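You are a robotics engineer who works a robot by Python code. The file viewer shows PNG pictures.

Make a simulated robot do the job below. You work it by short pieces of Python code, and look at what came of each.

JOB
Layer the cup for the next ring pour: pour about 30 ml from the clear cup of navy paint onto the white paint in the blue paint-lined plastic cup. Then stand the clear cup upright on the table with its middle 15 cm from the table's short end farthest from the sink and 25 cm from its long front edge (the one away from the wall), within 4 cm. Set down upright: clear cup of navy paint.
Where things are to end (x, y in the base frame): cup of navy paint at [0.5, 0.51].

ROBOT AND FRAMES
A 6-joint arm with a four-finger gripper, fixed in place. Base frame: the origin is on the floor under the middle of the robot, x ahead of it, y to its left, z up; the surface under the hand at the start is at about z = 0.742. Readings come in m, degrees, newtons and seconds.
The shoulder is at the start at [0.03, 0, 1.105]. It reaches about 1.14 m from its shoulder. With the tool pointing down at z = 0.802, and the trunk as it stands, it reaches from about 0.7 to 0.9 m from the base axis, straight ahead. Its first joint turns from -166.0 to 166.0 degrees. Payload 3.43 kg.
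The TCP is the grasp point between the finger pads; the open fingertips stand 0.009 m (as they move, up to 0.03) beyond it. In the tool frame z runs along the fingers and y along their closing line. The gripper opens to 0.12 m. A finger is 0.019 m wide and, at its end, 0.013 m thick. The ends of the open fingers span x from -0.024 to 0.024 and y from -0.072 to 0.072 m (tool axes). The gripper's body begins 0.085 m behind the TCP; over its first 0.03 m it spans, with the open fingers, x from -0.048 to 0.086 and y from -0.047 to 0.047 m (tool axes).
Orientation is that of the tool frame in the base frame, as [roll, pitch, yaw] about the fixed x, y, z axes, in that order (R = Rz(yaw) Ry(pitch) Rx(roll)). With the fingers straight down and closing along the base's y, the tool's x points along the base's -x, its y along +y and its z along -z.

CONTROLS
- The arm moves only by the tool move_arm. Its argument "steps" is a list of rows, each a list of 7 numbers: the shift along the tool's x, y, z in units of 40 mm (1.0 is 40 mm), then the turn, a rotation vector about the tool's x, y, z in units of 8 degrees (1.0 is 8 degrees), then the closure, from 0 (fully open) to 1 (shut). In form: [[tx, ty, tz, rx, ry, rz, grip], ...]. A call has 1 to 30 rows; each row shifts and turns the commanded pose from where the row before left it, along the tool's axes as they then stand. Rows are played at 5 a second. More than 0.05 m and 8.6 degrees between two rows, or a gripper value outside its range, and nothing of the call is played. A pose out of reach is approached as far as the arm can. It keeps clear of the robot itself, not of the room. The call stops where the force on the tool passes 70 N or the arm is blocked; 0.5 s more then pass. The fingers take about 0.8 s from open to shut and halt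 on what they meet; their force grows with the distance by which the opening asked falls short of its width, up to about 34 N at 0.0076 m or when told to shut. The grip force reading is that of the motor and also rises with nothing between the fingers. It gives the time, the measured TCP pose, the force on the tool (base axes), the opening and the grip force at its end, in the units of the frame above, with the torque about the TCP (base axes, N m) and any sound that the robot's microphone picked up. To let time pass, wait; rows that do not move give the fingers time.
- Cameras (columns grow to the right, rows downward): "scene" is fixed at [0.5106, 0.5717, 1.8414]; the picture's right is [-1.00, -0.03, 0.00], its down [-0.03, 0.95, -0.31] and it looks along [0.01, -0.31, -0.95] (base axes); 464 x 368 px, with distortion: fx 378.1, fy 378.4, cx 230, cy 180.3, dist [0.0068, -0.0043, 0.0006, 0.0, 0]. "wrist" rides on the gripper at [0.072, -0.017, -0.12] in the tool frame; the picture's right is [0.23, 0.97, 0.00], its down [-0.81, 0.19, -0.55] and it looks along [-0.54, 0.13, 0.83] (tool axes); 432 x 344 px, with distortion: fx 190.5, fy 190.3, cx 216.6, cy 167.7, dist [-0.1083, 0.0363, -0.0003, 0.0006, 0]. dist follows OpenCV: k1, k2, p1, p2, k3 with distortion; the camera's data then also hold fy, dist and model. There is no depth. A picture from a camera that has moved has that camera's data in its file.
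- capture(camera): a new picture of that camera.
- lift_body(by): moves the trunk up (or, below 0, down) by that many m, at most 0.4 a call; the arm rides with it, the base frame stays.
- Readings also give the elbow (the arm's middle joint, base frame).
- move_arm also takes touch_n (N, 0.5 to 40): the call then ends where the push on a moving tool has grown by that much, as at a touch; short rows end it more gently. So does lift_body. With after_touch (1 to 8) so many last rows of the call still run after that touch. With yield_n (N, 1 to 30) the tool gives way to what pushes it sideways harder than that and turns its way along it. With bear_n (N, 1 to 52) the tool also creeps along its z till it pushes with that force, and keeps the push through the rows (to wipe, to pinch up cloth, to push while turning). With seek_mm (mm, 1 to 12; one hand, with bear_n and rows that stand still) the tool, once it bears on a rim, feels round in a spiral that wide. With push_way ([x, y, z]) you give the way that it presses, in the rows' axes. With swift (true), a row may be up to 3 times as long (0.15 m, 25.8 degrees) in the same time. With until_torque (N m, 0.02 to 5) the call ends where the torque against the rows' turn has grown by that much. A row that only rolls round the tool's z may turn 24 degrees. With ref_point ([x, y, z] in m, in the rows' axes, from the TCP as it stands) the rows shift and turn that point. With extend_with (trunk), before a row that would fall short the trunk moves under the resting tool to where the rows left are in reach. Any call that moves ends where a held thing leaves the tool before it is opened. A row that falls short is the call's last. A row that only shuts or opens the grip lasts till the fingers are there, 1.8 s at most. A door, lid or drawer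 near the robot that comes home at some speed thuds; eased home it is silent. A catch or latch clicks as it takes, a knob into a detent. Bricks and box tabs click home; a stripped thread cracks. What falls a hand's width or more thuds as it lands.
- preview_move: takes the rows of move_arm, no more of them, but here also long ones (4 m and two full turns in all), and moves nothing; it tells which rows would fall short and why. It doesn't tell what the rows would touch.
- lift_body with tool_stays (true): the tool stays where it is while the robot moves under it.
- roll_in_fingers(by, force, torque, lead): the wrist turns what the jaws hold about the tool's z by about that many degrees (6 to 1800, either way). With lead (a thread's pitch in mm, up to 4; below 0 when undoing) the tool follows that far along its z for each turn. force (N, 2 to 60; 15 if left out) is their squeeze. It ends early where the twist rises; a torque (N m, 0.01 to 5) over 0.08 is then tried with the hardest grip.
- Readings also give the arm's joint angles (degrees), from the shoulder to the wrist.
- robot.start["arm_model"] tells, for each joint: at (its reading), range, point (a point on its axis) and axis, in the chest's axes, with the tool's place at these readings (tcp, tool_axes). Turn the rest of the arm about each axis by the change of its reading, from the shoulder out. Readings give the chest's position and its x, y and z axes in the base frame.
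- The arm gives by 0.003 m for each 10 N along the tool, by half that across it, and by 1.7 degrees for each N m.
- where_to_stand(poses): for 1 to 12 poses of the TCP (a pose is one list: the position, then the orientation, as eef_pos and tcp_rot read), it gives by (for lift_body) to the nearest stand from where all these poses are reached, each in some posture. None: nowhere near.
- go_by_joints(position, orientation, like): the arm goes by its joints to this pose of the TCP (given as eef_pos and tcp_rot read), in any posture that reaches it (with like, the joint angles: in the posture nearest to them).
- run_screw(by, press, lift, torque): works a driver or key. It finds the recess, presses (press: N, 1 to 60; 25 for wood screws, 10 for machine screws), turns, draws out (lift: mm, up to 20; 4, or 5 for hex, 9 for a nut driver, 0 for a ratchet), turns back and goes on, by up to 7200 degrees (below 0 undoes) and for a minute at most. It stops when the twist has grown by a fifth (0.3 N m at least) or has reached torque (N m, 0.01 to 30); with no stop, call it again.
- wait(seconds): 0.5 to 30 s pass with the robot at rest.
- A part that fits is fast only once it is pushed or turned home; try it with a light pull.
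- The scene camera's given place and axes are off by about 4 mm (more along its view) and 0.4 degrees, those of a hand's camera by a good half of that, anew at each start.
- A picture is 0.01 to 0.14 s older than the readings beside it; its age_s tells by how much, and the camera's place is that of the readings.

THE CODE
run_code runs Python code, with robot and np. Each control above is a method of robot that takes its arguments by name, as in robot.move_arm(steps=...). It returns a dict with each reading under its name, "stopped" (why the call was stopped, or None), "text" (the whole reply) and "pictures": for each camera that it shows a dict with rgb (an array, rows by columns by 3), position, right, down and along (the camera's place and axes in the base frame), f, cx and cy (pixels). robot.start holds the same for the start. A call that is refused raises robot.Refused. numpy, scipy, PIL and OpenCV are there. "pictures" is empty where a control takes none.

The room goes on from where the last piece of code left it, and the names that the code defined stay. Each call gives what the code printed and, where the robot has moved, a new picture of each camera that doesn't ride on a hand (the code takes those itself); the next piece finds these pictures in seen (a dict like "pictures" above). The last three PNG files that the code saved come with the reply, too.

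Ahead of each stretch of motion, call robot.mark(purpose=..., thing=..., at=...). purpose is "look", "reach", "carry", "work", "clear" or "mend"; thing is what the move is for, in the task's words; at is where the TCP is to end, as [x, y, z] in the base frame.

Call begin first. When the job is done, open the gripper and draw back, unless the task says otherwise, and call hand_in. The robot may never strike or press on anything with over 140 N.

Request:
begin()

```text
The code runs in /workdir/runs/start0.
time_s: 0.0
eef_pos: [0.5487, 0.0073, 1.1361]
tcp_rot: [180.0, 0.0, 180.0]
force: [0.8, -0.6, -0.1]
torque: [0.02, -0.03, 0.02]
opening: 0.1193
grasp_force: 0.1
joint angles: [-0.7, 7.7, 0.0, 110.5, 0.0, 89.9, 0.7]
elbow: [0.0862, 0.0007, 1.517]
trunk travel left (down, up): [-0.092, 0.448]
chest position: [0.0033, -0.0, 1.1038]
chest axes: [[1.0, 0.0, -0.0023], [0.0, 1.0, -0.0006], [0.0023, 0.0006, 1.0]]
at 0 s; pictures: scene
```

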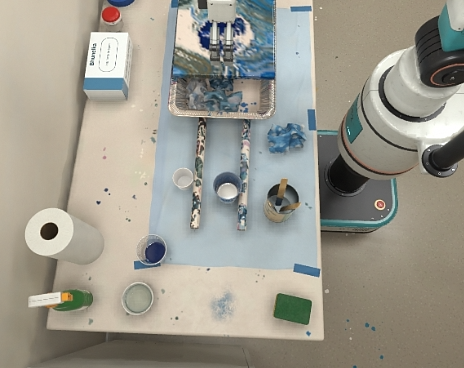

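```python
from PIL import Image
import cv2, json
print({k:v for k,v in robot.start.items() if k not in('pictures',)})
s=robot.capture(camera='scene')['pictures']['scene']
w=robot.capture(camera='wrist')['pictures']['wrist']
print({k:v for k,v in s.items() if k!='rgb'})
print({k:v for k,v in w.items() if k!='rgb'})
def save(p,name,box=None,k=3):
    im=Image.fromarray(p['rgb'] if isinstance(p,dict) else p)
    if box: im=im.crop(box)
    im.resize((int(im.width*k),int(im.height*k)),Image.BICUBIC).save(name)
save(s,'s.png'); save(w,'w.png'); save(s,'sz.png',(110,140,320,330),6)
s0=s;w0=w
```

```text
{'stopped': None, 'text': 'time_s: 0.0\neef_pos: [0.5487, 0.0073, 1.1361]\ntcp_rot: [180.0, 0.0, 180.0]\nforce: [0.8, -0.6, -0.1]\ntorque: [0.02, -0.03, 0.02]\nopening: 0.1193\ngrasp_force: 0.1\njoint angles: [-0.7, 7.7, 0.0, 110.5, 0.0, 89.9, 0.7]\nelbow: [0.0862, 0.0007, 1.517]\ntrunk travel left (down, up): [-0.092, 0.448]\nchest position: [0.0033, -0.0, 1.1038]\nchest axes: [[1.0, 0.0, -0.0023], [0.0, 1.0, -0.0006], [0.0023, 0.0006, 1.0]]', 'time_s': 0.0, 'eef_pos': [0.5487, 0.0073, 1.1361], 'tcp_rot': [180.0, 0.0, 180.0], 'force': [0.8, -0.6, -0.1], 'torque': [0.02, -0.03, 0.02], 'opening': 0.1193, 'grasp_force': 0.1, 'joint angles': [-0.7, 7.7, 0.0, 110.5, 0.0, 89.9, 0.7], 'elbow': [0.0862, 0.0007, 1.517], 'trunk travel left (down, up)': [-0.092, 0.448], 'chest position': [0.0033, -0.0, 1.1038], 'chest axes': [[1.0, 0.0, -0.0023], [0.0, 1.0, -0.0006], [0.0023, 0.0006, 1.0]], 'arm_model': {'at': [-0.74, 7.7, 0.0, 110.53, 0.0, 89.92, 0.74], 'range': [[-164.0, 164.0], [-52.0, 84.0], [0.0, 0.0], [28.0, 167.0], [-164.0, 164.0], [-115.0, 115.0], [-172.0, 172.0]], 'point': [[0.0278, -0.0006, -0.1742], [0.0274, -0.0007, 0.0008], [0.0438, -0.0006, 0.1245], [0.0822, -0.0002, 0.4132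], [0.4421, 0.0045, 0.2794], [0.5421, 0.0058, 0.2796], [0.5423, 0.0058, 0.2146]], 'axis': [[0.0023, 0.0006, -1.0], [0.0, 0.0, 0.0], [0.0, 0.0, 0.0], [0.0, 0.0, 0.0], [0.9999, 0.0129, 0.0023], [-0.0129, 0.9999, 0.0005], [0.0037, 0.0006, -1.0]], 'slides': [False, False, False, False, False, False, False], 'tcp': [0.543, 0.0059, 0.0366], 'tool_axes': [[-1.0, 0.0, -0.0037], [0.0, 1.0, 0.0006], [0.0037, 0.0006, -1.0]]}}
{'position': array([0.5106, 0.5717, 1.8414]), 'right': array([-0.9995, -0.0309,  0.    ]), 'down': array([-0.0294,  0.9518, -0.3053]), 'along': array([ 0.0094, -0.3051, -0.9523]), 'f': 378.1, 'cx': 230.0, 'cy': 180.3, 'fy': 378.4, 'dist': array([ 0.0068, -0.0043,  0.0006,  0.    ,  0.    ]), 'model': 'radial', 'age_s': 0.07}
{'position': array([ 0.4777, -0.0095,  1.2574]), 'right': array([-0.229 ,  0.9734,  0.    ]), 'down': array([0.8117, 0.1909, 0.5519]), 'along': array([ 0.5373,  0.1263, -0.8339]), 'f': 190.5, 'cx': 216.6, 'cy': 167.7, 'fy': 190.3, 'dist': array([-0.1083,  0.0363, -0.0003,  0.0006,  0.    ]), 'model': 'radial', 'age_s': 0.021}
at 0 s; pictures: s.png, w.png, sz.png
```

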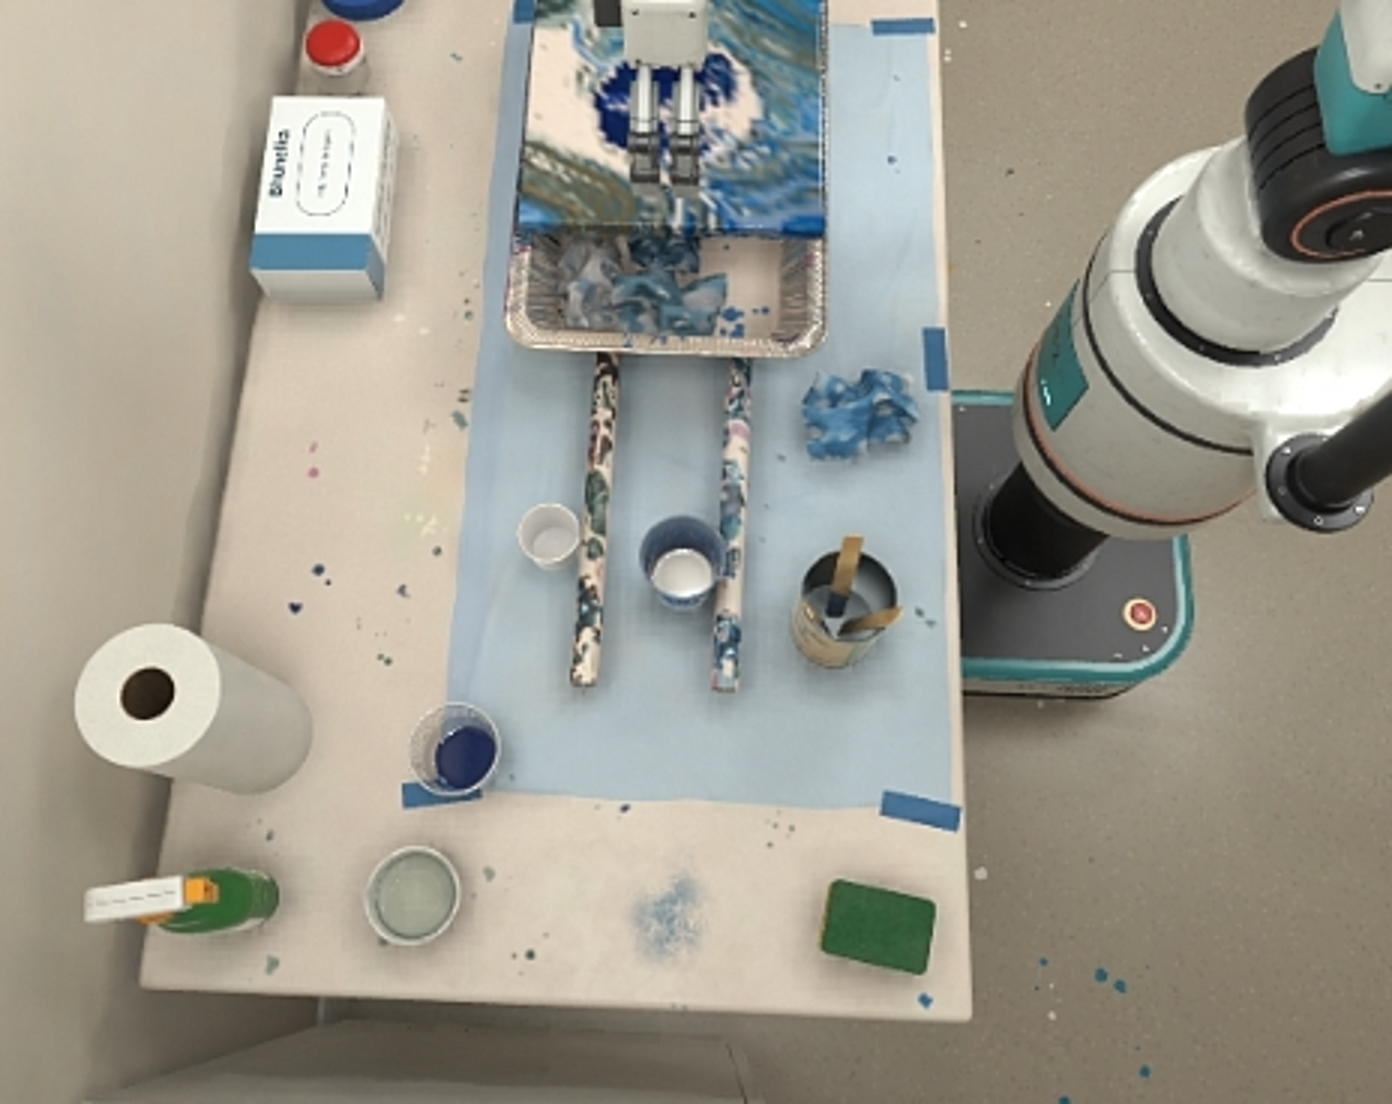

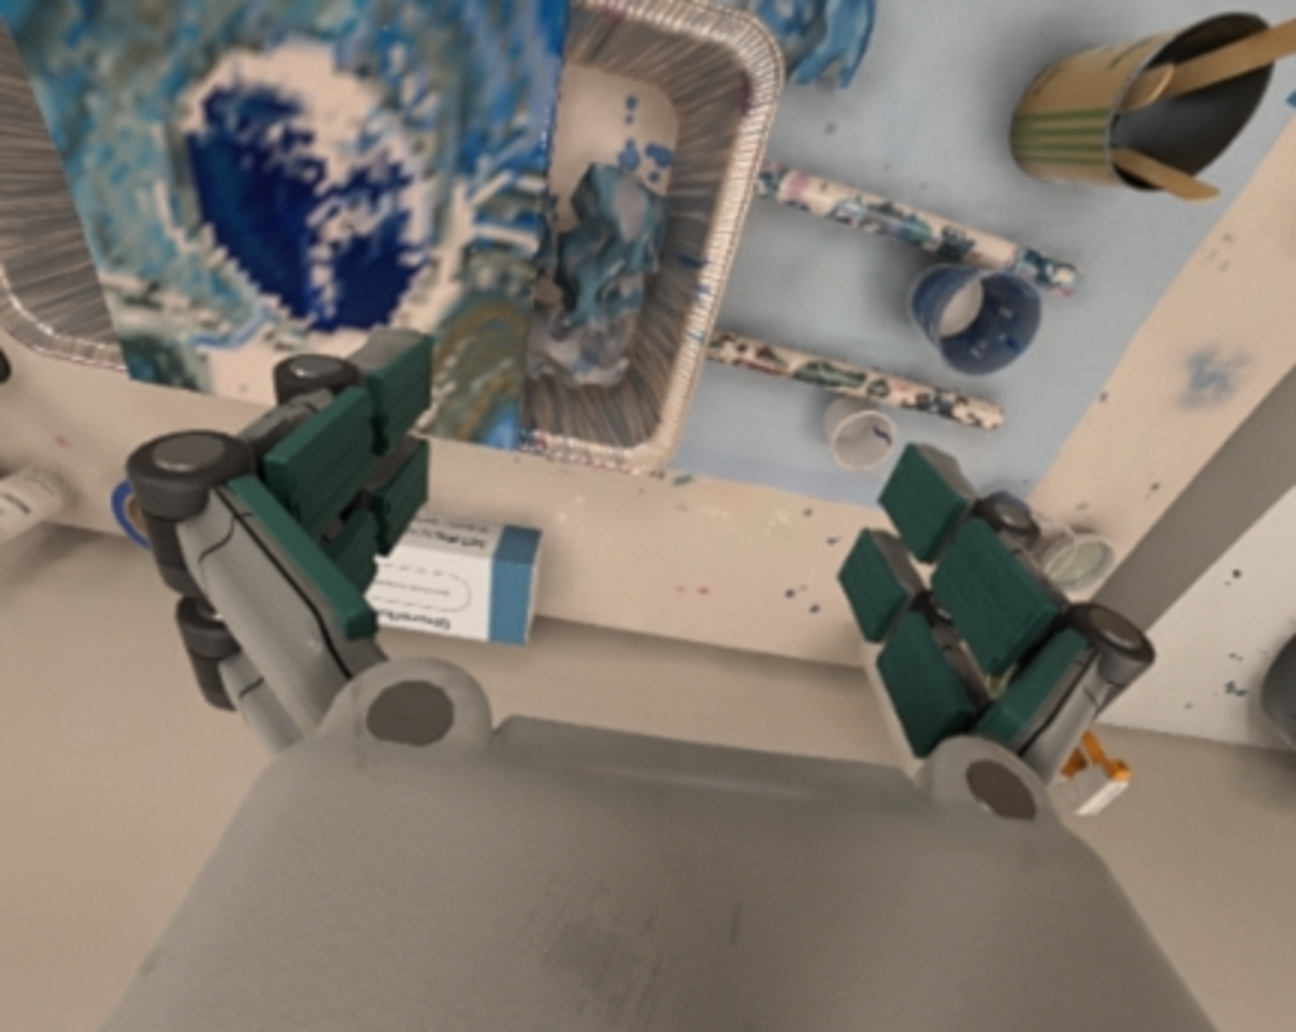

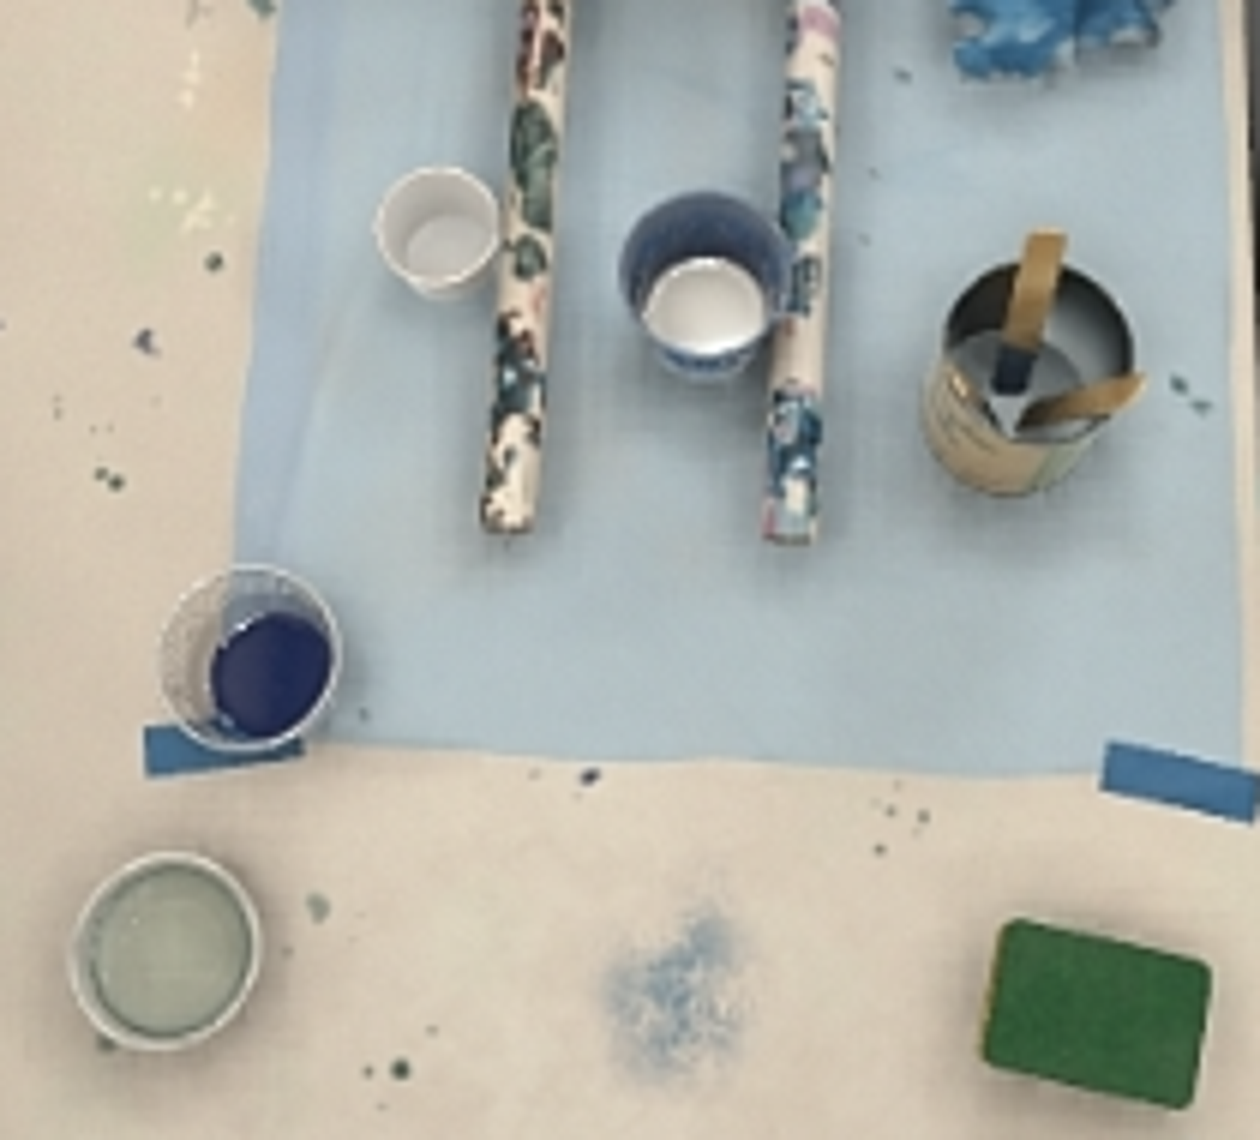

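```python
def K(p): return np.array([[p['f'],0,p['cx']],[0,p['fy'],p['cy']],[0,0,1]])
def Rc(p): return np.array([p['right'],p['down'],p['along']])
def ray(p,u,v):
    q=cv2.undistortPointsIter(np.array([[[u,v]]],float),K(p),np.array(p['dist']),None,None,(3,100,1e-9))[0,0]
    d=Rc(p).T@np.array([q[0],q[1],1.]); return d/np.linalg.norm(d)
def onz(p,u,v,z):
    d=ray(p,u,v); o=np.array(p['position']); return o+d*(z-o[2])/d[2]
def proj(p,X):
    X=np.atleast_2d(X); Y=(X-np.array(p['position']))@Rc(p).T
    return cv2.projectPoints(Y,np.zeros(3),np.zeros(3),K(p),np.array(p['dist']))[0][:,0]
def tri(*obs):
    A=np.zeros((3,3));b=np.zeros(3)
    for p,u,v in obs:
        d=ray(p,u,v);M=np.eye(3)-np.outer(d,d);A+=M;b+=M@np.array(p['position'])
    X=np.linalg.solve(A,b)
    return X,[np.round(proj(p,X)[0]-[u,v],1) for p,u,v in obs]
def avg(cam,n=6):
    ps=[robot.capture(camera=cam)['pictures'][cam] for i in range(n)]
    p=dict(ps[-1]); p['rgb']=np.mean([q['rgb'] for q in ps],0).round().astype(np.uint8); 
    print(cam,'noise',np.std([q['rgb'].astype(float) for q in ps],0).mean())
    return p
s0=avg('scene'); w0=avg('wrist')
save(w0,'w.png',(260,0,432,210),6)
save(s0,'a.png',(125,225,180,280),18)
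save(s0,'b.png',(200,160,255,215),18)
```

```text
scene noise 0.6848752371890319
wrist noise 6.2259089864993555
at 0 s; pictures: w.png, a.png, b.png
```

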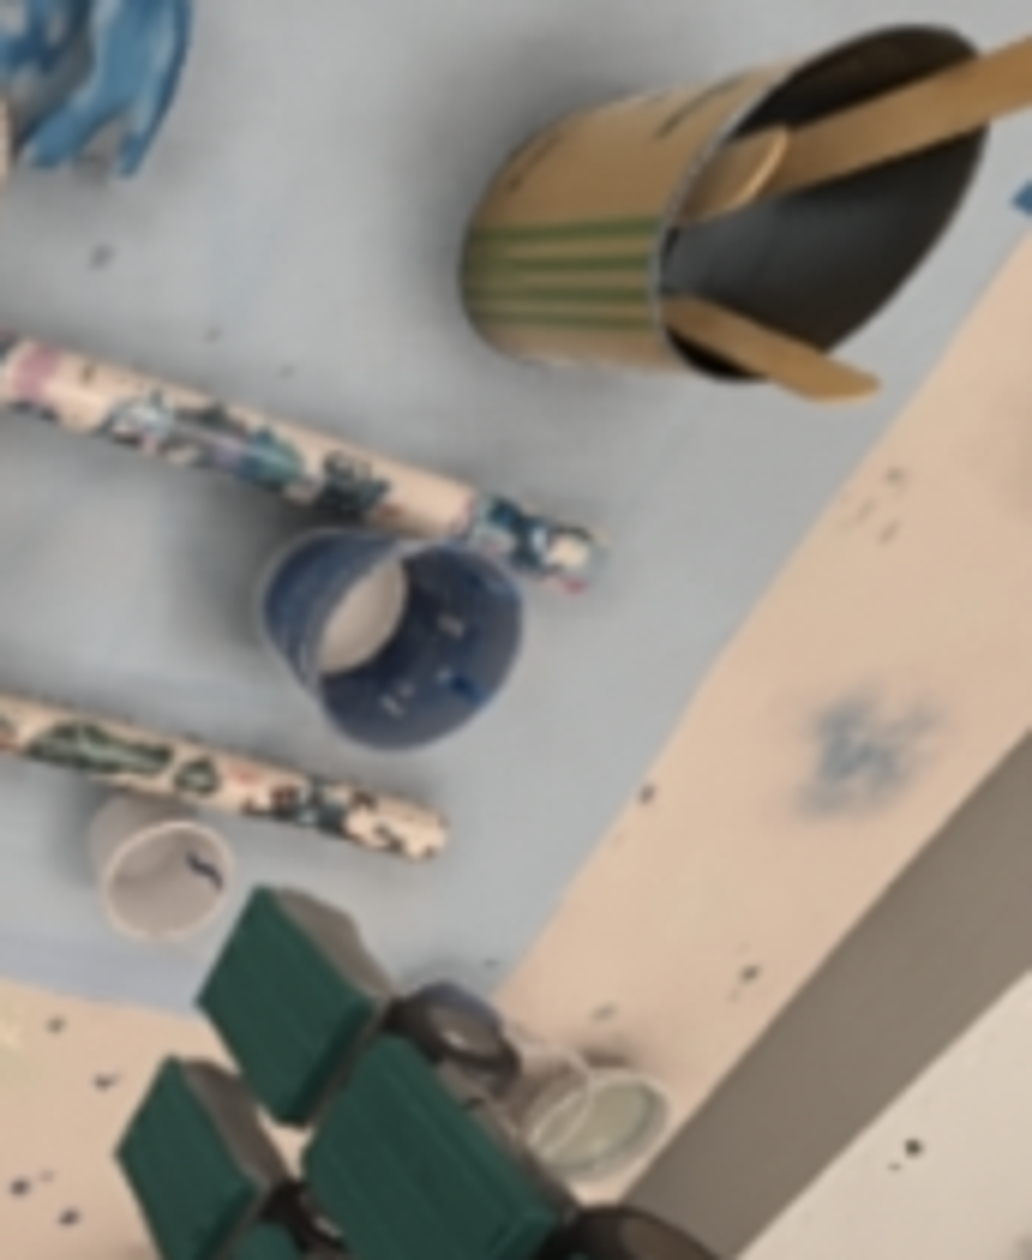

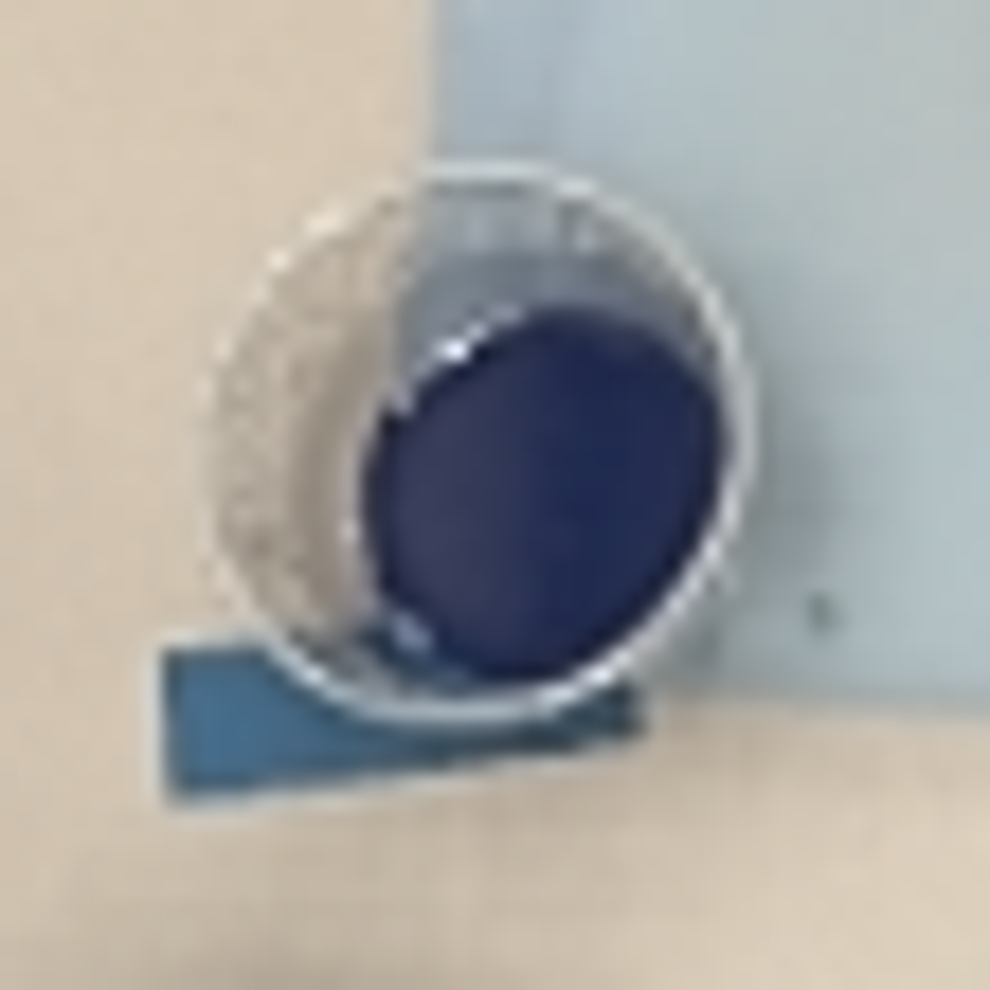

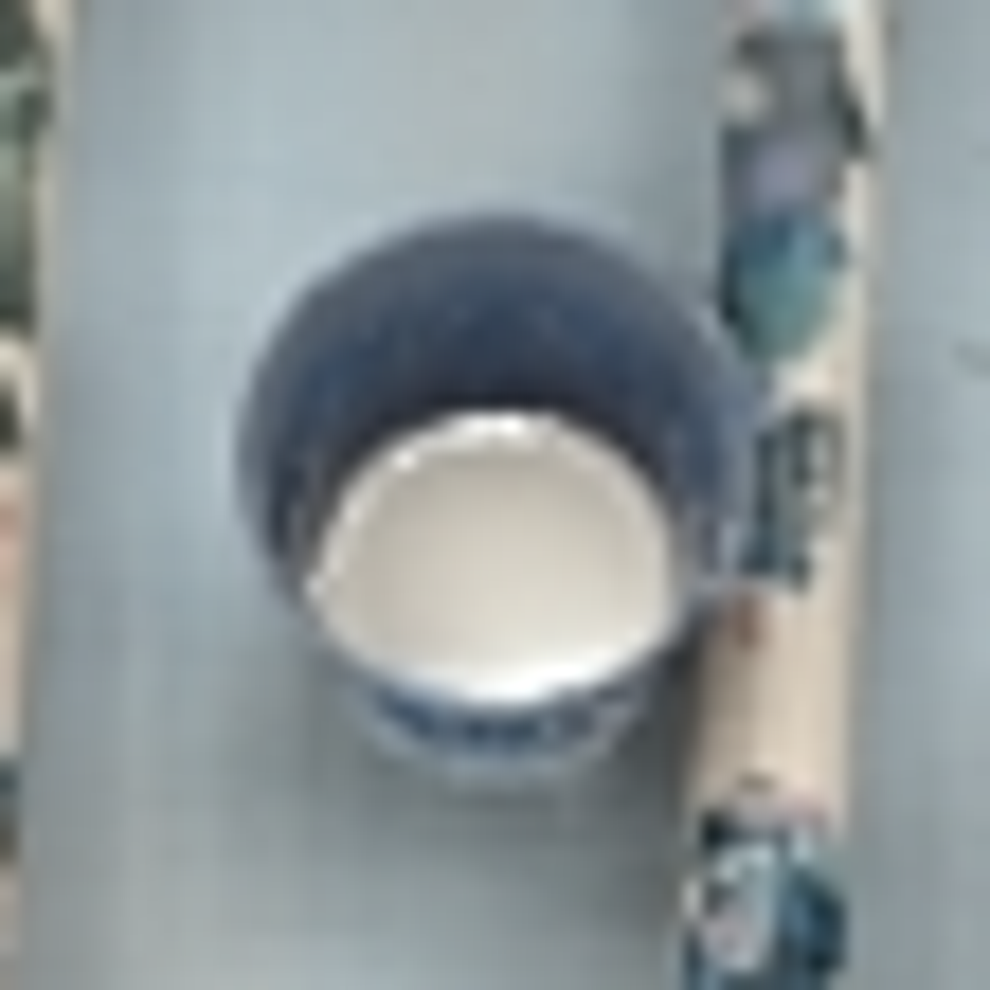

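```python
def px(U,V,box,k): return (box[0]+U/k-.5,box[1]+V/k-.5)
SZ=lambda U,V:px(U,V,(110,140),6); WZ=lambda U,V:px(U,V,(260,0),6)
pairs=[((589,776),(646,795)),((401,1068),(750,973)),((903,75),(101,256)),((880,849),(888,533)),((923,817),(896,474)),((214,262),(56,1024)),((364,714),(492,963)),((318,906),(603,1013)),((146,341),(104,1082)),((874,173),(213,335)),((865,239),(287,372))]
for a,b in pairs:
    X,e=tri((s0,*SZ(*a)),(w0,*WZ(*b))); print(X.round(4),e, onz(s0,*SZ(*a),.742).round(4), onz(w0,*WZ(*b),.742).round(4))
for U,V in [(140,988),(971,1020),(940,10)]:
    print('corner',onz(s0,*px(U,V,(0,0),3),.742).round(3))
from scipy.optimize import least_squares
A=lambda U,V:px(U,V,(125,225),18); B=lambda U,V:px(U,V,(200,160),18)
def fitc(obs,x0,zfix=None):
    def f(q):
        z=q[2] if zfix is None else zfix
        return [np.linalg.norm(onz(p,u,v,z)[:2]-q[:2])-q[3] for p,u,v in obs]
    r=least_squares(f,x0); 
    if zfix is not None: r.x[2]=zfix
    return r.x.round(4),np.std(r.fun).round(5)
blue_s=[(s0,*B(*a)) for a in [(500,205),(235,460),(310,280),(680,275),(765,460),(700,630),(500,715),(310,635)]]
blue_w=[(w0,*WZ(*a)) for a in [(524,615),(490,695),(400,750),(330,725),(308,665),(340,590),(420,538),(490,555)]]
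print('blue',fitc(blue_s+blue_w,[.53,.28,.82,.04]))
navy_s=[(s0,*A(*a)) for a in [(480,168),(280,260),(205,450),(280,650),(470,715),(660,635),(745,440),(670,255)]]
for z in (.8,.82,.84,.86): print('navy',fitc(navy_s,[.72,.45,z,.04],z))
```

```text
[0.5772 0.4849 0.7422] [array([-0.2, -0. ]), array([ 0.1, -0.2])] [0.5767 0.485  0.742 ] [0.5778 0.4851 0.742 ]
[0.6554 0.6171 0.743 ] [array([0.1, 0. ]), array([-0.1,  0.1])] [0.6559 0.617  0.742 ] [0.6554 0.6183 0.742 ]
[0.4325 0.1238 0.742 ] [array([-0.6,  0. ]), array([ 0.3, -0.9])] [0.4305 0.1237 0.742 ] [0.4345 0.1238 0.742 ]
[0.4394 0.514  0.7408] [array([-0.3,  0. ]), array([ 0.2, -0.3])] [0.4388 0.5141 0.742 ] [0.4403 0.5128 0.742 ]
[0.4188 0.4988 0.7401] [array([-0.1,  0. ]), array([ 0.1, -0.1])] [0.4187 0.4989 0.742 ] [0.4193 0.4968 0.742 ]
[0.7787 0.2373 0.7443] [array([0.1, 0. ]), array([-0.,  0.])] [0.7794 0.2366 0.742 ] [0.7799 0.2385 0.742 ]
[0.685  0.4597 0.7446] [array([0., 0.]), array([-0., -0.])] [0.6854 0.4594 0.742 ] [0.686 0.462 0.742]
[0.6996 0.5477 0.7426] [array([0., 0.]), array([-0.,  0.])] [0.6997 0.5477 0.742 ] [0.6998 0.5483 0.742 ]
[0.809  0.2795 0.7445] [array([-0.1, -0. ]), array([ 0.1, -0.1])] [0.8093 0.279  0.742 ] [0.8111 0.2808 0.742 ]
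[0.447  0.1784 0.742 ] [array([-0.6,  0. ]), array([ 0.3, -0.8])] [0.4451 0.1784 0.742 ] [0.4489 0.1783 0.742 ]
[0.4513 0.2141 0.7418] [array([-0.7,  0. ]), array([ 0.4, -0.9])] [0.4493 0.2141 0.742 ] [0.4534 0.2139 0.742 ]
corner [1.006 0.656 0.742]
corner [0.257 0.66  0.742]
corner [ 0.245 -0.458  0.742]
blue (array([0.5292, 0.2636, 0.8378, 0.0408]), np.float64(0.00124))
navy (array([0.7311, 0.4415, 0.8   , 0.0411]), np.float64(0.00057))
navy (array([0.7269, 0.444 , 0.82  , 0.0403]), np.float64(0.00056))
navy (array([0.7227, 0.4465, 0.84  , 0.0395]), np.float64(0.00055))
navy (array([0.7184, 0.449 , 0.86  , 0.0387]), np.float64(0.00054))
at 0 s; pictures: none, as the robot has not moved
```

```python
from scipy.spatial.transform import Rotation as Rot, Slerp
tin_s=[(s0,*SZ(*a)) for a in [(945,345),(975,280),(1110,285),(1135,350),(1040,440),(975,415)]]
tin_w=[(w0,*WZ(*a)) for a in [(655,280),(700,170),(800,65),(920,25),(988,110),(930,245),(740,380)]]
print('tin',fitc(tin_s+tin_w,[.37,.31,.85,.04]))
print('stick',tri((s0,*SZ(952,375)),(w0,*WZ(870,388))))
print('stick',tri((s0,*SZ(1046,235)),(w0,*WZ(775,160))))
wat=[(s0,*SZ(*a)) for a in [(170,853),(72,950),(160,1050),(262,945)]]
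for z in(.8,.82,.84): print('water',fitc(wat,[.76,.57,z,.04],z))
print('water',tri((s0,*SZ(166,950)),(w0,*WZ(595,1125))))
print('small',tri((s0,*SZ(438,230)),(w0,*WZ(167,880))))
F=lambda U,V:px(U,V,(0,0),3)
print('canvas',tri((s0,*F(515,225)),(w0,*F(520,450))))
print('towel',onz(s0,*F(255,730),.742))
def Rtool(yaw,p):
    # camera side (tool x) up; z along yaw, p deg below horizontal
    y,p=np.radians([yaw,p]); h=np.array([np.cos(y),np.sin(y),0]);u=np.array([0,0,1.])
    z=h*np.cos(p)-u*np.sin(p); x=h*np.sin(p)+u*np.cos(p)
    return np.column_stack([x,np.cross(z,x),z])
def eul(R): return Rot.from_matrix(R).as_euler('xyz',degrees=True)
def Rm(e): return Rot.from_euler('xyz',e,degrees=True).as_matrix()
def ik(P,R,sh=np.array([.0307,0,1.1046])):
    W=P-R[:,2]*.243; d=W-sh; az=np.arctan2(d[1],d[0]); r=np.hypot(d[0],d[1])-.1; h=d[2]
    L=np.hypot(r,h); a,b=.416,.384; th=np.arctan2(r,h)
    j2=th-np.arccos((a*a+L*L-b*b)/(2*a*L)); j4=th+np.arccos((b*b+L*L-a*a)/(2*b*L))
    Rl=Rot.from_euler('z',-az).as_matrix()@R
    R0=np.column_stack([[0,0,-1],[0,1,0],[1,0,0]])
    e=Rot.from_matrix(Rl@R0.T).as_euler('XYX',degrees=True)
    E=W-.1*np.array([np.cos(az),np.sin(az),0])
    return np.round([-np.degrees(az),np.degrees(j2),np.degrees(j4),*e],1),W.round(3),E.round(3)
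print(ik(np.array(robot.start['eef_pos']),Rm(robot.start['tcp_rot'])))
for nm,P,yaw,p in [('grasp',[.723,.446,.80],0,35),('grasp',[.723,.446,.80],-15,35),('pre',[.64,.468,.86],-15,35),('near',[.47,.30,.90],-30,35),('pour',[.475,.295,.88],-30,110),('pour',[.5,.32,.88],-60,110),('pour',[.53,.33,.88],-90,110),('place',[.5,.51,.8],-15,35),('place',[.5,.51,.8],-40,35)]:
    R=Rtool(yaw,p);print(nm,yaw,p,*ik(np.array(P),R)); print('   ',robot.where_to_stand(poses=[list(P)+list(eul(R))])['text'])
```

```text
tin (array([0.3787, 0.3003, 0.8573, 0.042 ]), np.float64(0.00188))
stick (array([0.41906047, 0.32327558, 0.89168403]), [array([0.1, 0. ]), array([-0.2,  0.2])])
stick (array([0.37831937, 0.25753524, 0.88835401]), [array([-0.3,  0.1]), array([ 0.4, -0.6])])
water (array([0.7542, 0.5694, 0.8   , 0.0413]), np.float64(0.00022))
water (array([0.7496, 0.5694, 0.82  , 0.0405]), np.float64(0.00021))
water (array([0.7449, 0.5695, 0.84  , 0.0397]), np.float64(0.00021))
water (array([0.76111647, 0.5696807 , 0.76592127]), [array([0.6, 0.2]), array([-0.3,  0.3])])
small (array([0.66042093, 0.23308028, 0.79599335]), [array([-0.4, -0.1]), array([ 0.2, -0.4])])
canvas (array([ 0.70325243, -0.06176031,  0.8696379 ]), [array([0.4, 0.5]), array([-0.5,  0.5])])
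towel [0.93679813 0.42232657 0.742     ]
(array([ -0.8,   8.2, 110.9,   0. ,  90. ,   0.8]), array([0.549, 0.007, 1.379]), array([0.449, 0.006, 1.379]))
grasp 0 35 [ -42.1   65.7  151.1  -43.8   52.6 -122.4] [0.524 0.446 0.939] [0.45  0.379 0.939]
    by: 0.0
grasp -15 35 [ -44.9   68.7  145.5  -51.    65.7 -108.4] [0.531 0.498 0.939] [0.46  0.427 0.939]
    by: 0.0
pre -15 35 [ -51.2   58.7  146.7  -52.6   70.7 -104.2] [0.448 0.52  0.999] [0.385 0.442 0.999]
    by: 0.0
near -30 35 [-56.3  42.7 165.1 -54.9  86.9 -92.2] [0.298 0.4   1.039] [0.242 0.316 1.039]
    by: 0.0
pour -30 110 [ -26.1   39.   146.3   16.8  101.  -122.2] [0.547 0.253 1.108] [0.457 0.209 1.108]
    by: 0.0
pour -60 110 [-25.9  38.5 147.   20.   91.4 -93.9] [0.542 0.248 1.108] [0.452 0.204 1.108]
    by: 0.0
pour -90 110 [-26.3  37.6 148.1  18.1  81.3 -65.1] [0.53  0.247 1.108] [0.44  0.203 1.108]
    by: 0.0
place -15 35 [-63.7  63.4 156.3 -54.5  80.8 -96.5] [0.308 0.562 0.939] [0.263 0.472 0.939]
    by: 0.0
place -40 35 [-63.6  69.3 144.5 -54.2 101.1 -82.1] [0.348 0.638 0.939] [0.303 0.548 0.939]
    by: 0.0
at 0 s; pictures: scene
```

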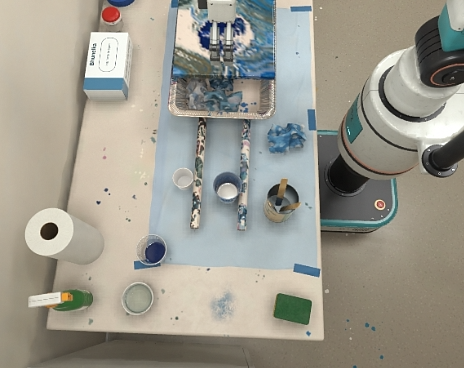

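```python
P0=np.array(robot.start['eef_pos']);R0=Rm(robot.start['tcp_rot'])
def ontoolx(p,P,R,u,v,x):
    o=R.T@(np.array(p['position'])-P); d=R.T@ray(p,u,v); return o+d*(x-o[0])/d[0]
for nm,a in [('Ltip',(432,337)),('Lk1',(315,368)),('Lk1out',(276,372)),('Lk2',(185,452)),('Lk2out',(128,465)),('Lbase',(410,712)),('Lpadbase',(368,378)),('Rtip',(912,445)),('Rk1',(1005,515)),('Rk2',(1115,630)),('Rk2out',(1153,645)),('Rbase',(1000,790))]:
    print(nm,ontoolx(w0,P0,R0,*F(*a),.024).round(4))
w0=avg('wrist',16)
save(w0,'w.png',(315,150,385,210),14)
save(s0,'a.png',(110,270,170,330),14)
```

```text
Ltip [ 0.024  -0.0553  0.0014]
Lk1 [ 0.024  -0.0681 -0.0253]
Lk1out [ 0.024  -0.0728 -0.0298]
Lk2 [ 0.024  -0.0697 -0.0578]
Lk2out [ 0.024  -0.0736 -0.0628]
Lbase [ 0.024  -0.0281 -0.09  ]
Lpadbase [ 0.024  -0.0585 -0.025 ]
Rtip [0.024  0.0597 0.0007]
Rk1 [ 0.024   0.0708 -0.0259]
Rk2 [ 0.024   0.0731 -0.0588]
Rk2out [ 0.024   0.0791 -0.061 ]
Rbase [ 0.024   0.0323 -0.0903]
wrist noise 5.620280344278366
at 0 s; pictures: w.png, a.png
```

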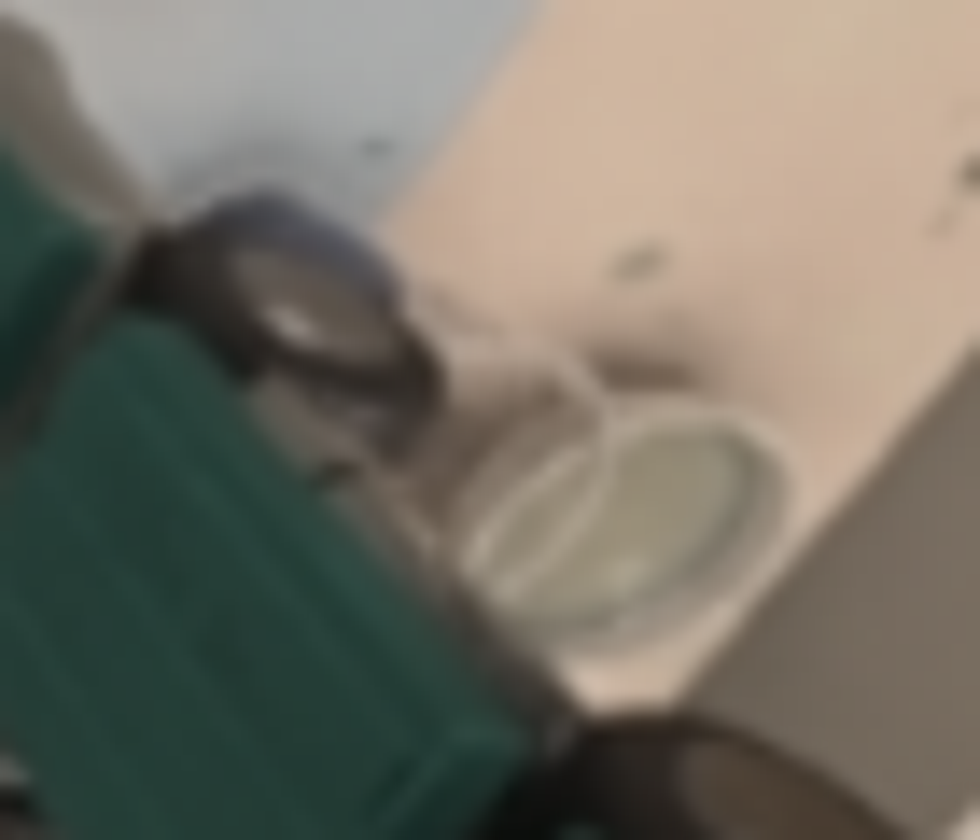

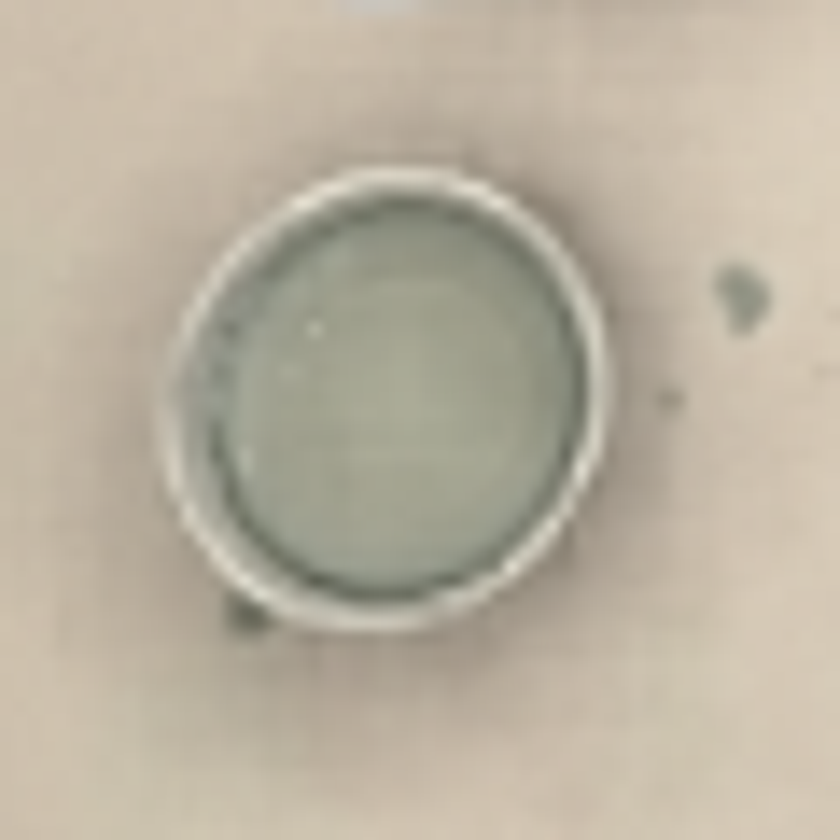

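```python
W2=lambda U,V:px(U,V,(315,150),14)
navy_w=[(w0,*W2(*a)) for a in [(560,360),(607,425),(590,500),(510,590),(480,338)]]
print('navy',fitc(navy_s+navy_w,[.72,.45,.83,.04]))
print('water',fitc(wat+[(w0,*W2(*a)) for a in [(700,405),(795,480),(720,610),(600,660),(465,560),(540,465)]],[.76,.57,.77,.04]))
def rows_for(P,R,poses,grips):
    rows=[]
    if np.isscalar(grips): grips=[grips]*len(poses)
    for (P1,R1),g in zip(poses,grips):
        t=R.T@(P1-P)/.04; r=Rot.from_matrix(R.T@R1).as_rotvec(degrees=True)/8
        rows.append([float(v) for v in (*t,*r,g)]); P,R=P1,R1
    return rows
def ease(n,a=.2):
    t=(np.arange(n)+.5)/n; v=np.minimum(1,np.minimum(t,1-t)/a); s=np.cumsum(v); return s/s[-1]
def line(Pa,Ra,Pb,Rb,n,a=.2):
    sl=Slerp([0,1],Rot.from_matrix([Ra,Rb]))
    return [(Pa+(Pb-Pa)*s,sl(min(s,1)).as_matrix()) for s in ease(n,a)]
def chk(rows):
    r=np.array(rows);print(len(r),'rows; max step mm',(np.linalg.norm(r[:,:3],axis=1)*40).max().round(1),'deg',(np.linalg.norm(r[:,3:6],axis=1)*8).max().round(2))
Rg=Rtool(-30,33); Pg=np.array([.7235,.446,.793]); Ppre=Pg-Rg[:,2]*.085+[0,0,.01]
path=line(P0,R0,Ppre,Rg,24)
ss=ease(24)
path=[(np.array([P[0],P[1],P0[2]+(Ppre[2]-P0[2])*s**2]),R) for (P,R),s in zip(path,ss)]
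for P,R in path[1::2]: print(P.round(3),*ik(P,R))
rows=rows_for(P0,R0,path,0.0);chk(rows)
print(robot.preview_move(steps=rows)['text'])
```

```text
navy (array([0.7253, 0.445 , 0.8293, 0.04  ]), np.float64(0.00089))
water (array([0.7607, 0.5694, 0.7711, 0.0422]), np.float64(0.00062))
[0.551 0.018 1.136] [ -2.7   8.8 110.9  -1.6  90.5  -0.2] [0.553 0.024 1.379] [0.453 0.02  1.379]
[0.559 0.048 1.134] [ -8.1  11.  111.   -6.2  91.9  -3.6] [0.563 0.076 1.375] [0.464 0.062 1.375]
[0.57  0.096 1.126] [-16.   15.  112.1 -13.3  94.4  -9.8] [0.572 0.155 1.362] [0.476 0.128 1.362]
[0.582 0.146 1.112] [-23.3  20.  114.3 -20.5  96.7 -17.4] [0.574 0.235 1.338] [0.482 0.195 1.338]
[0.593 0.195 1.091] [-29.9  25.5 117.2 -27.6  98.4 -26.4] [0.569 0.309 1.304] [0.482 0.259 1.304]
[0.605 0.244 1.064] [-35.6  31.6 120.8 -34.4  99.2 -36.6] [0.558 0.377 1.262] [0.476 0.319 1.262]
[0.617 0.294 1.031] [-40.5  38.2 124.7 -40.9  98.6 -47.7] [0.543 0.437 1.213] [0.466 0.372 1.213]
[0.629 0.343 0.992] [-44.6  45.1 128.7 -46.6  96.5 -59.5] [0.525 0.488 1.158] [0.454 0.417 1.158]
[0.641 0.393 0.947] [-47.9  52.5 132.6 -51.4  93.  -71.7] [0.508 0.529 1.098] [0.441 0.455 1.098]
[0.652 0.44  0.897] [-50.5  60.1 135.9 -54.9  88.3 -83.7] [0.494 0.561 1.037] [0.43  0.484 1.037]
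[0.659 0.471 0.862] [-51.7  65.2 137.6 -56.4  84.7 -91.7] [0.487 0.578 0.996] [0.425 0.5   0.996]
[0.662 0.482 0.849] [-52.1  67.  138.  -56.7  83.4 -94.3] [0.485 0.584 0.982] [0.424 0.505 0.982]
24 rows; max step mm 35.7 deg 8.0
every row is in reach
at 0 s; pictures: scene
```

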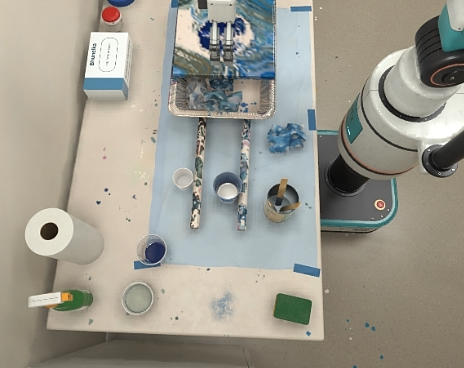

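```python
Pg=np.array([.725,.445,.791]); Ppre=Pg-Rg[:,2]*.085+[0,0,.008]
path=line(P0,R0,Ppre,Rg,24)
path=[(np.array([P[0],P[1],P0[2]+(Ppre[2]-P0[2])*s**2]),R) for (P,R),s in zip(path,ss)]
rows=rows_for(P0,R0,path,0.0)
robot.mark(purpose='reach',thing='clear cup of navy paint',at=Pg.tolist())
r=robot.move_arm(steps=rows);print(r['text'])
print(Ppre,eul(Rg))
w1=avg('wrist',16);save(w1,'w.png');r1=r
s1=avg('scene',2);save(s1,'s.png')
```

```text
time_s: 5.9
eef_pos: [0.6616, 0.4792, 0.8492]
tcp_rot: [-179.9, -57.2, -30.0]
force: [0.6, 0.0, 0.3]
torque: [0.0, 0.03, 0.04]
opening: 0.1193
grasp_force: 0.0
joint angles: [-52.0, 66.1, 0.0, 138.7, -57.0, 83.1, -94.1]
elbow: [0.261, 0.2995, 1.274]
joints allow a turn about the tool's z of: [260.0, -70.0]
trunk travel left (down, up): [-0.092, 0.448]
chest position: [0.0029, 0.0028, 1.1037]
chest axes: [[1.0, 0.0, -0.0028], [0.0, 1.0, -0.0034], [0.0028, 0.0034, 1.0]]
[0.66326365 0.4806435  0.84529432] [180. -57. -30.]
wrist noise 6.289812927071334
scene noise 0.41476039324087954
at 6 s; pictures: scene, w.png, s.png
```

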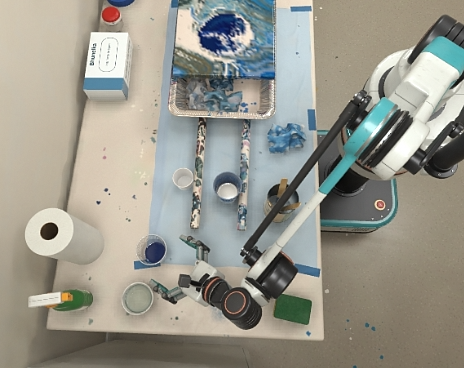

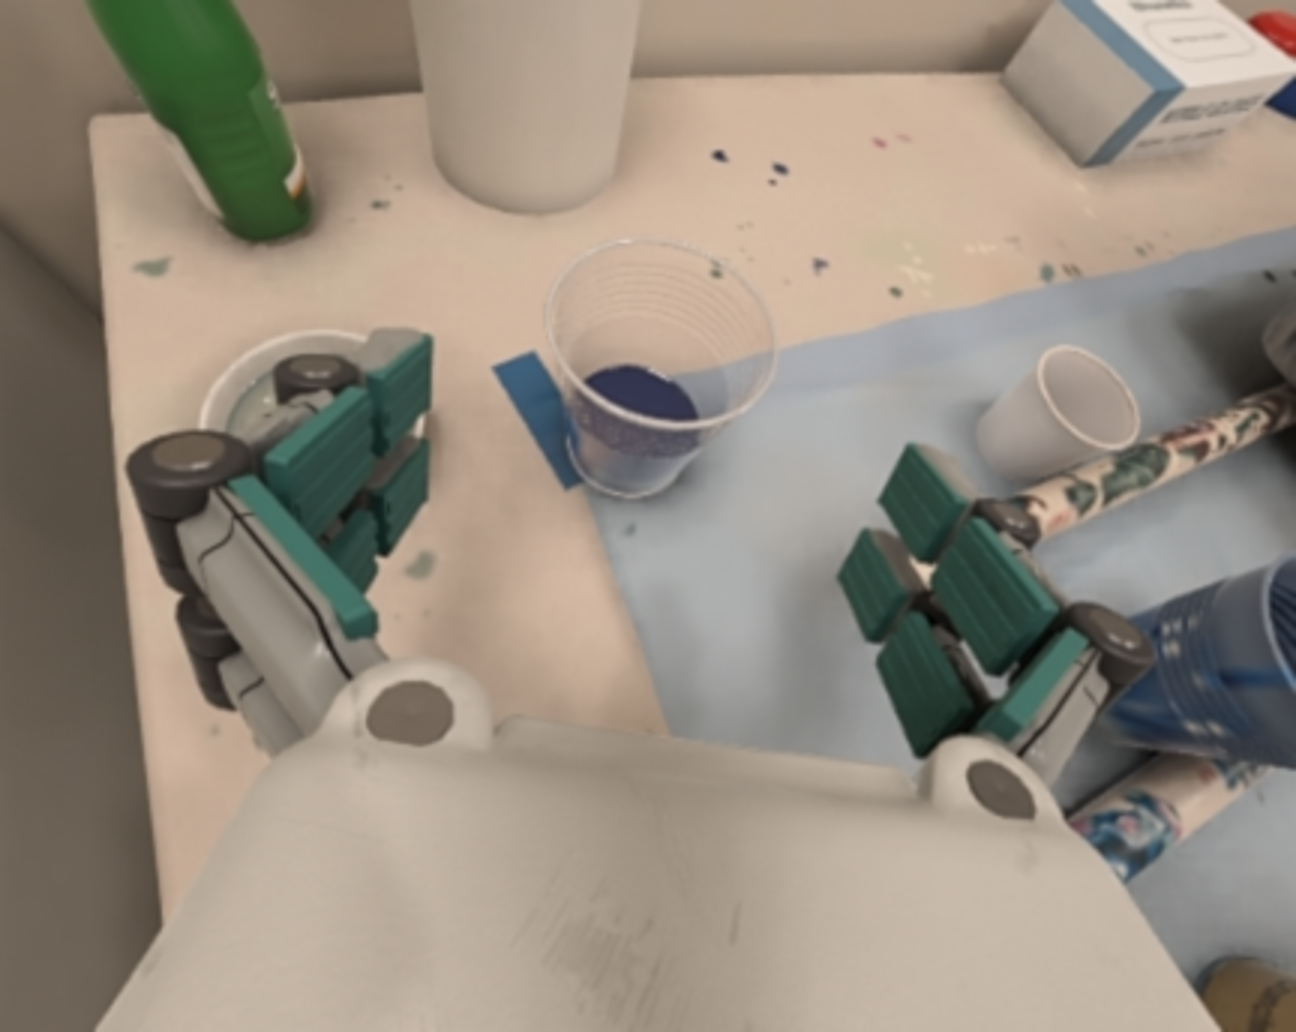

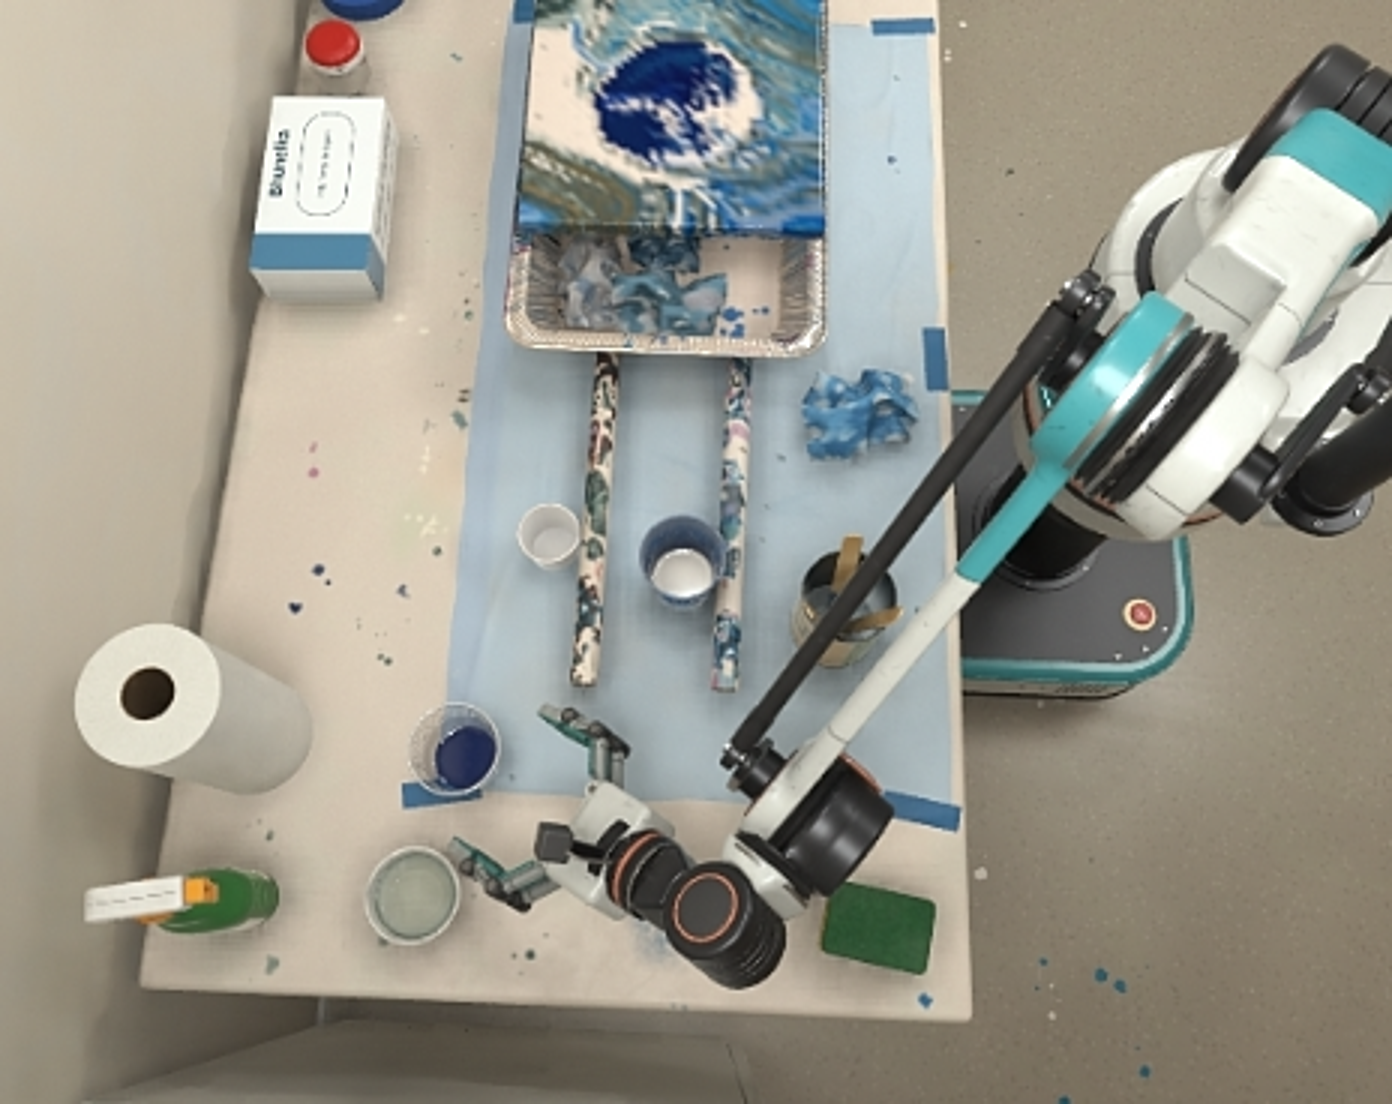

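```python
c=robot.capture(camera='wrist');print(c['text'], c.keys())
w1=avg('wrist',30);print(w1['position'], np.array(r1['eef_pos'])+Rm(r1['tcp_rot'])@(R0.T@(w0['position']-P0)))
save(w1,'w.png',(170,72,270,172),11)
```

```text
taken dict_keys(['stopped', 'text', 'taken', 'pictures'])
wrist noise 6.393844593468804
[0.6171 0.5239 0.9755] [0.61488079 0.52532783 0.97460522]
at 6 s; pictures: w.png
```

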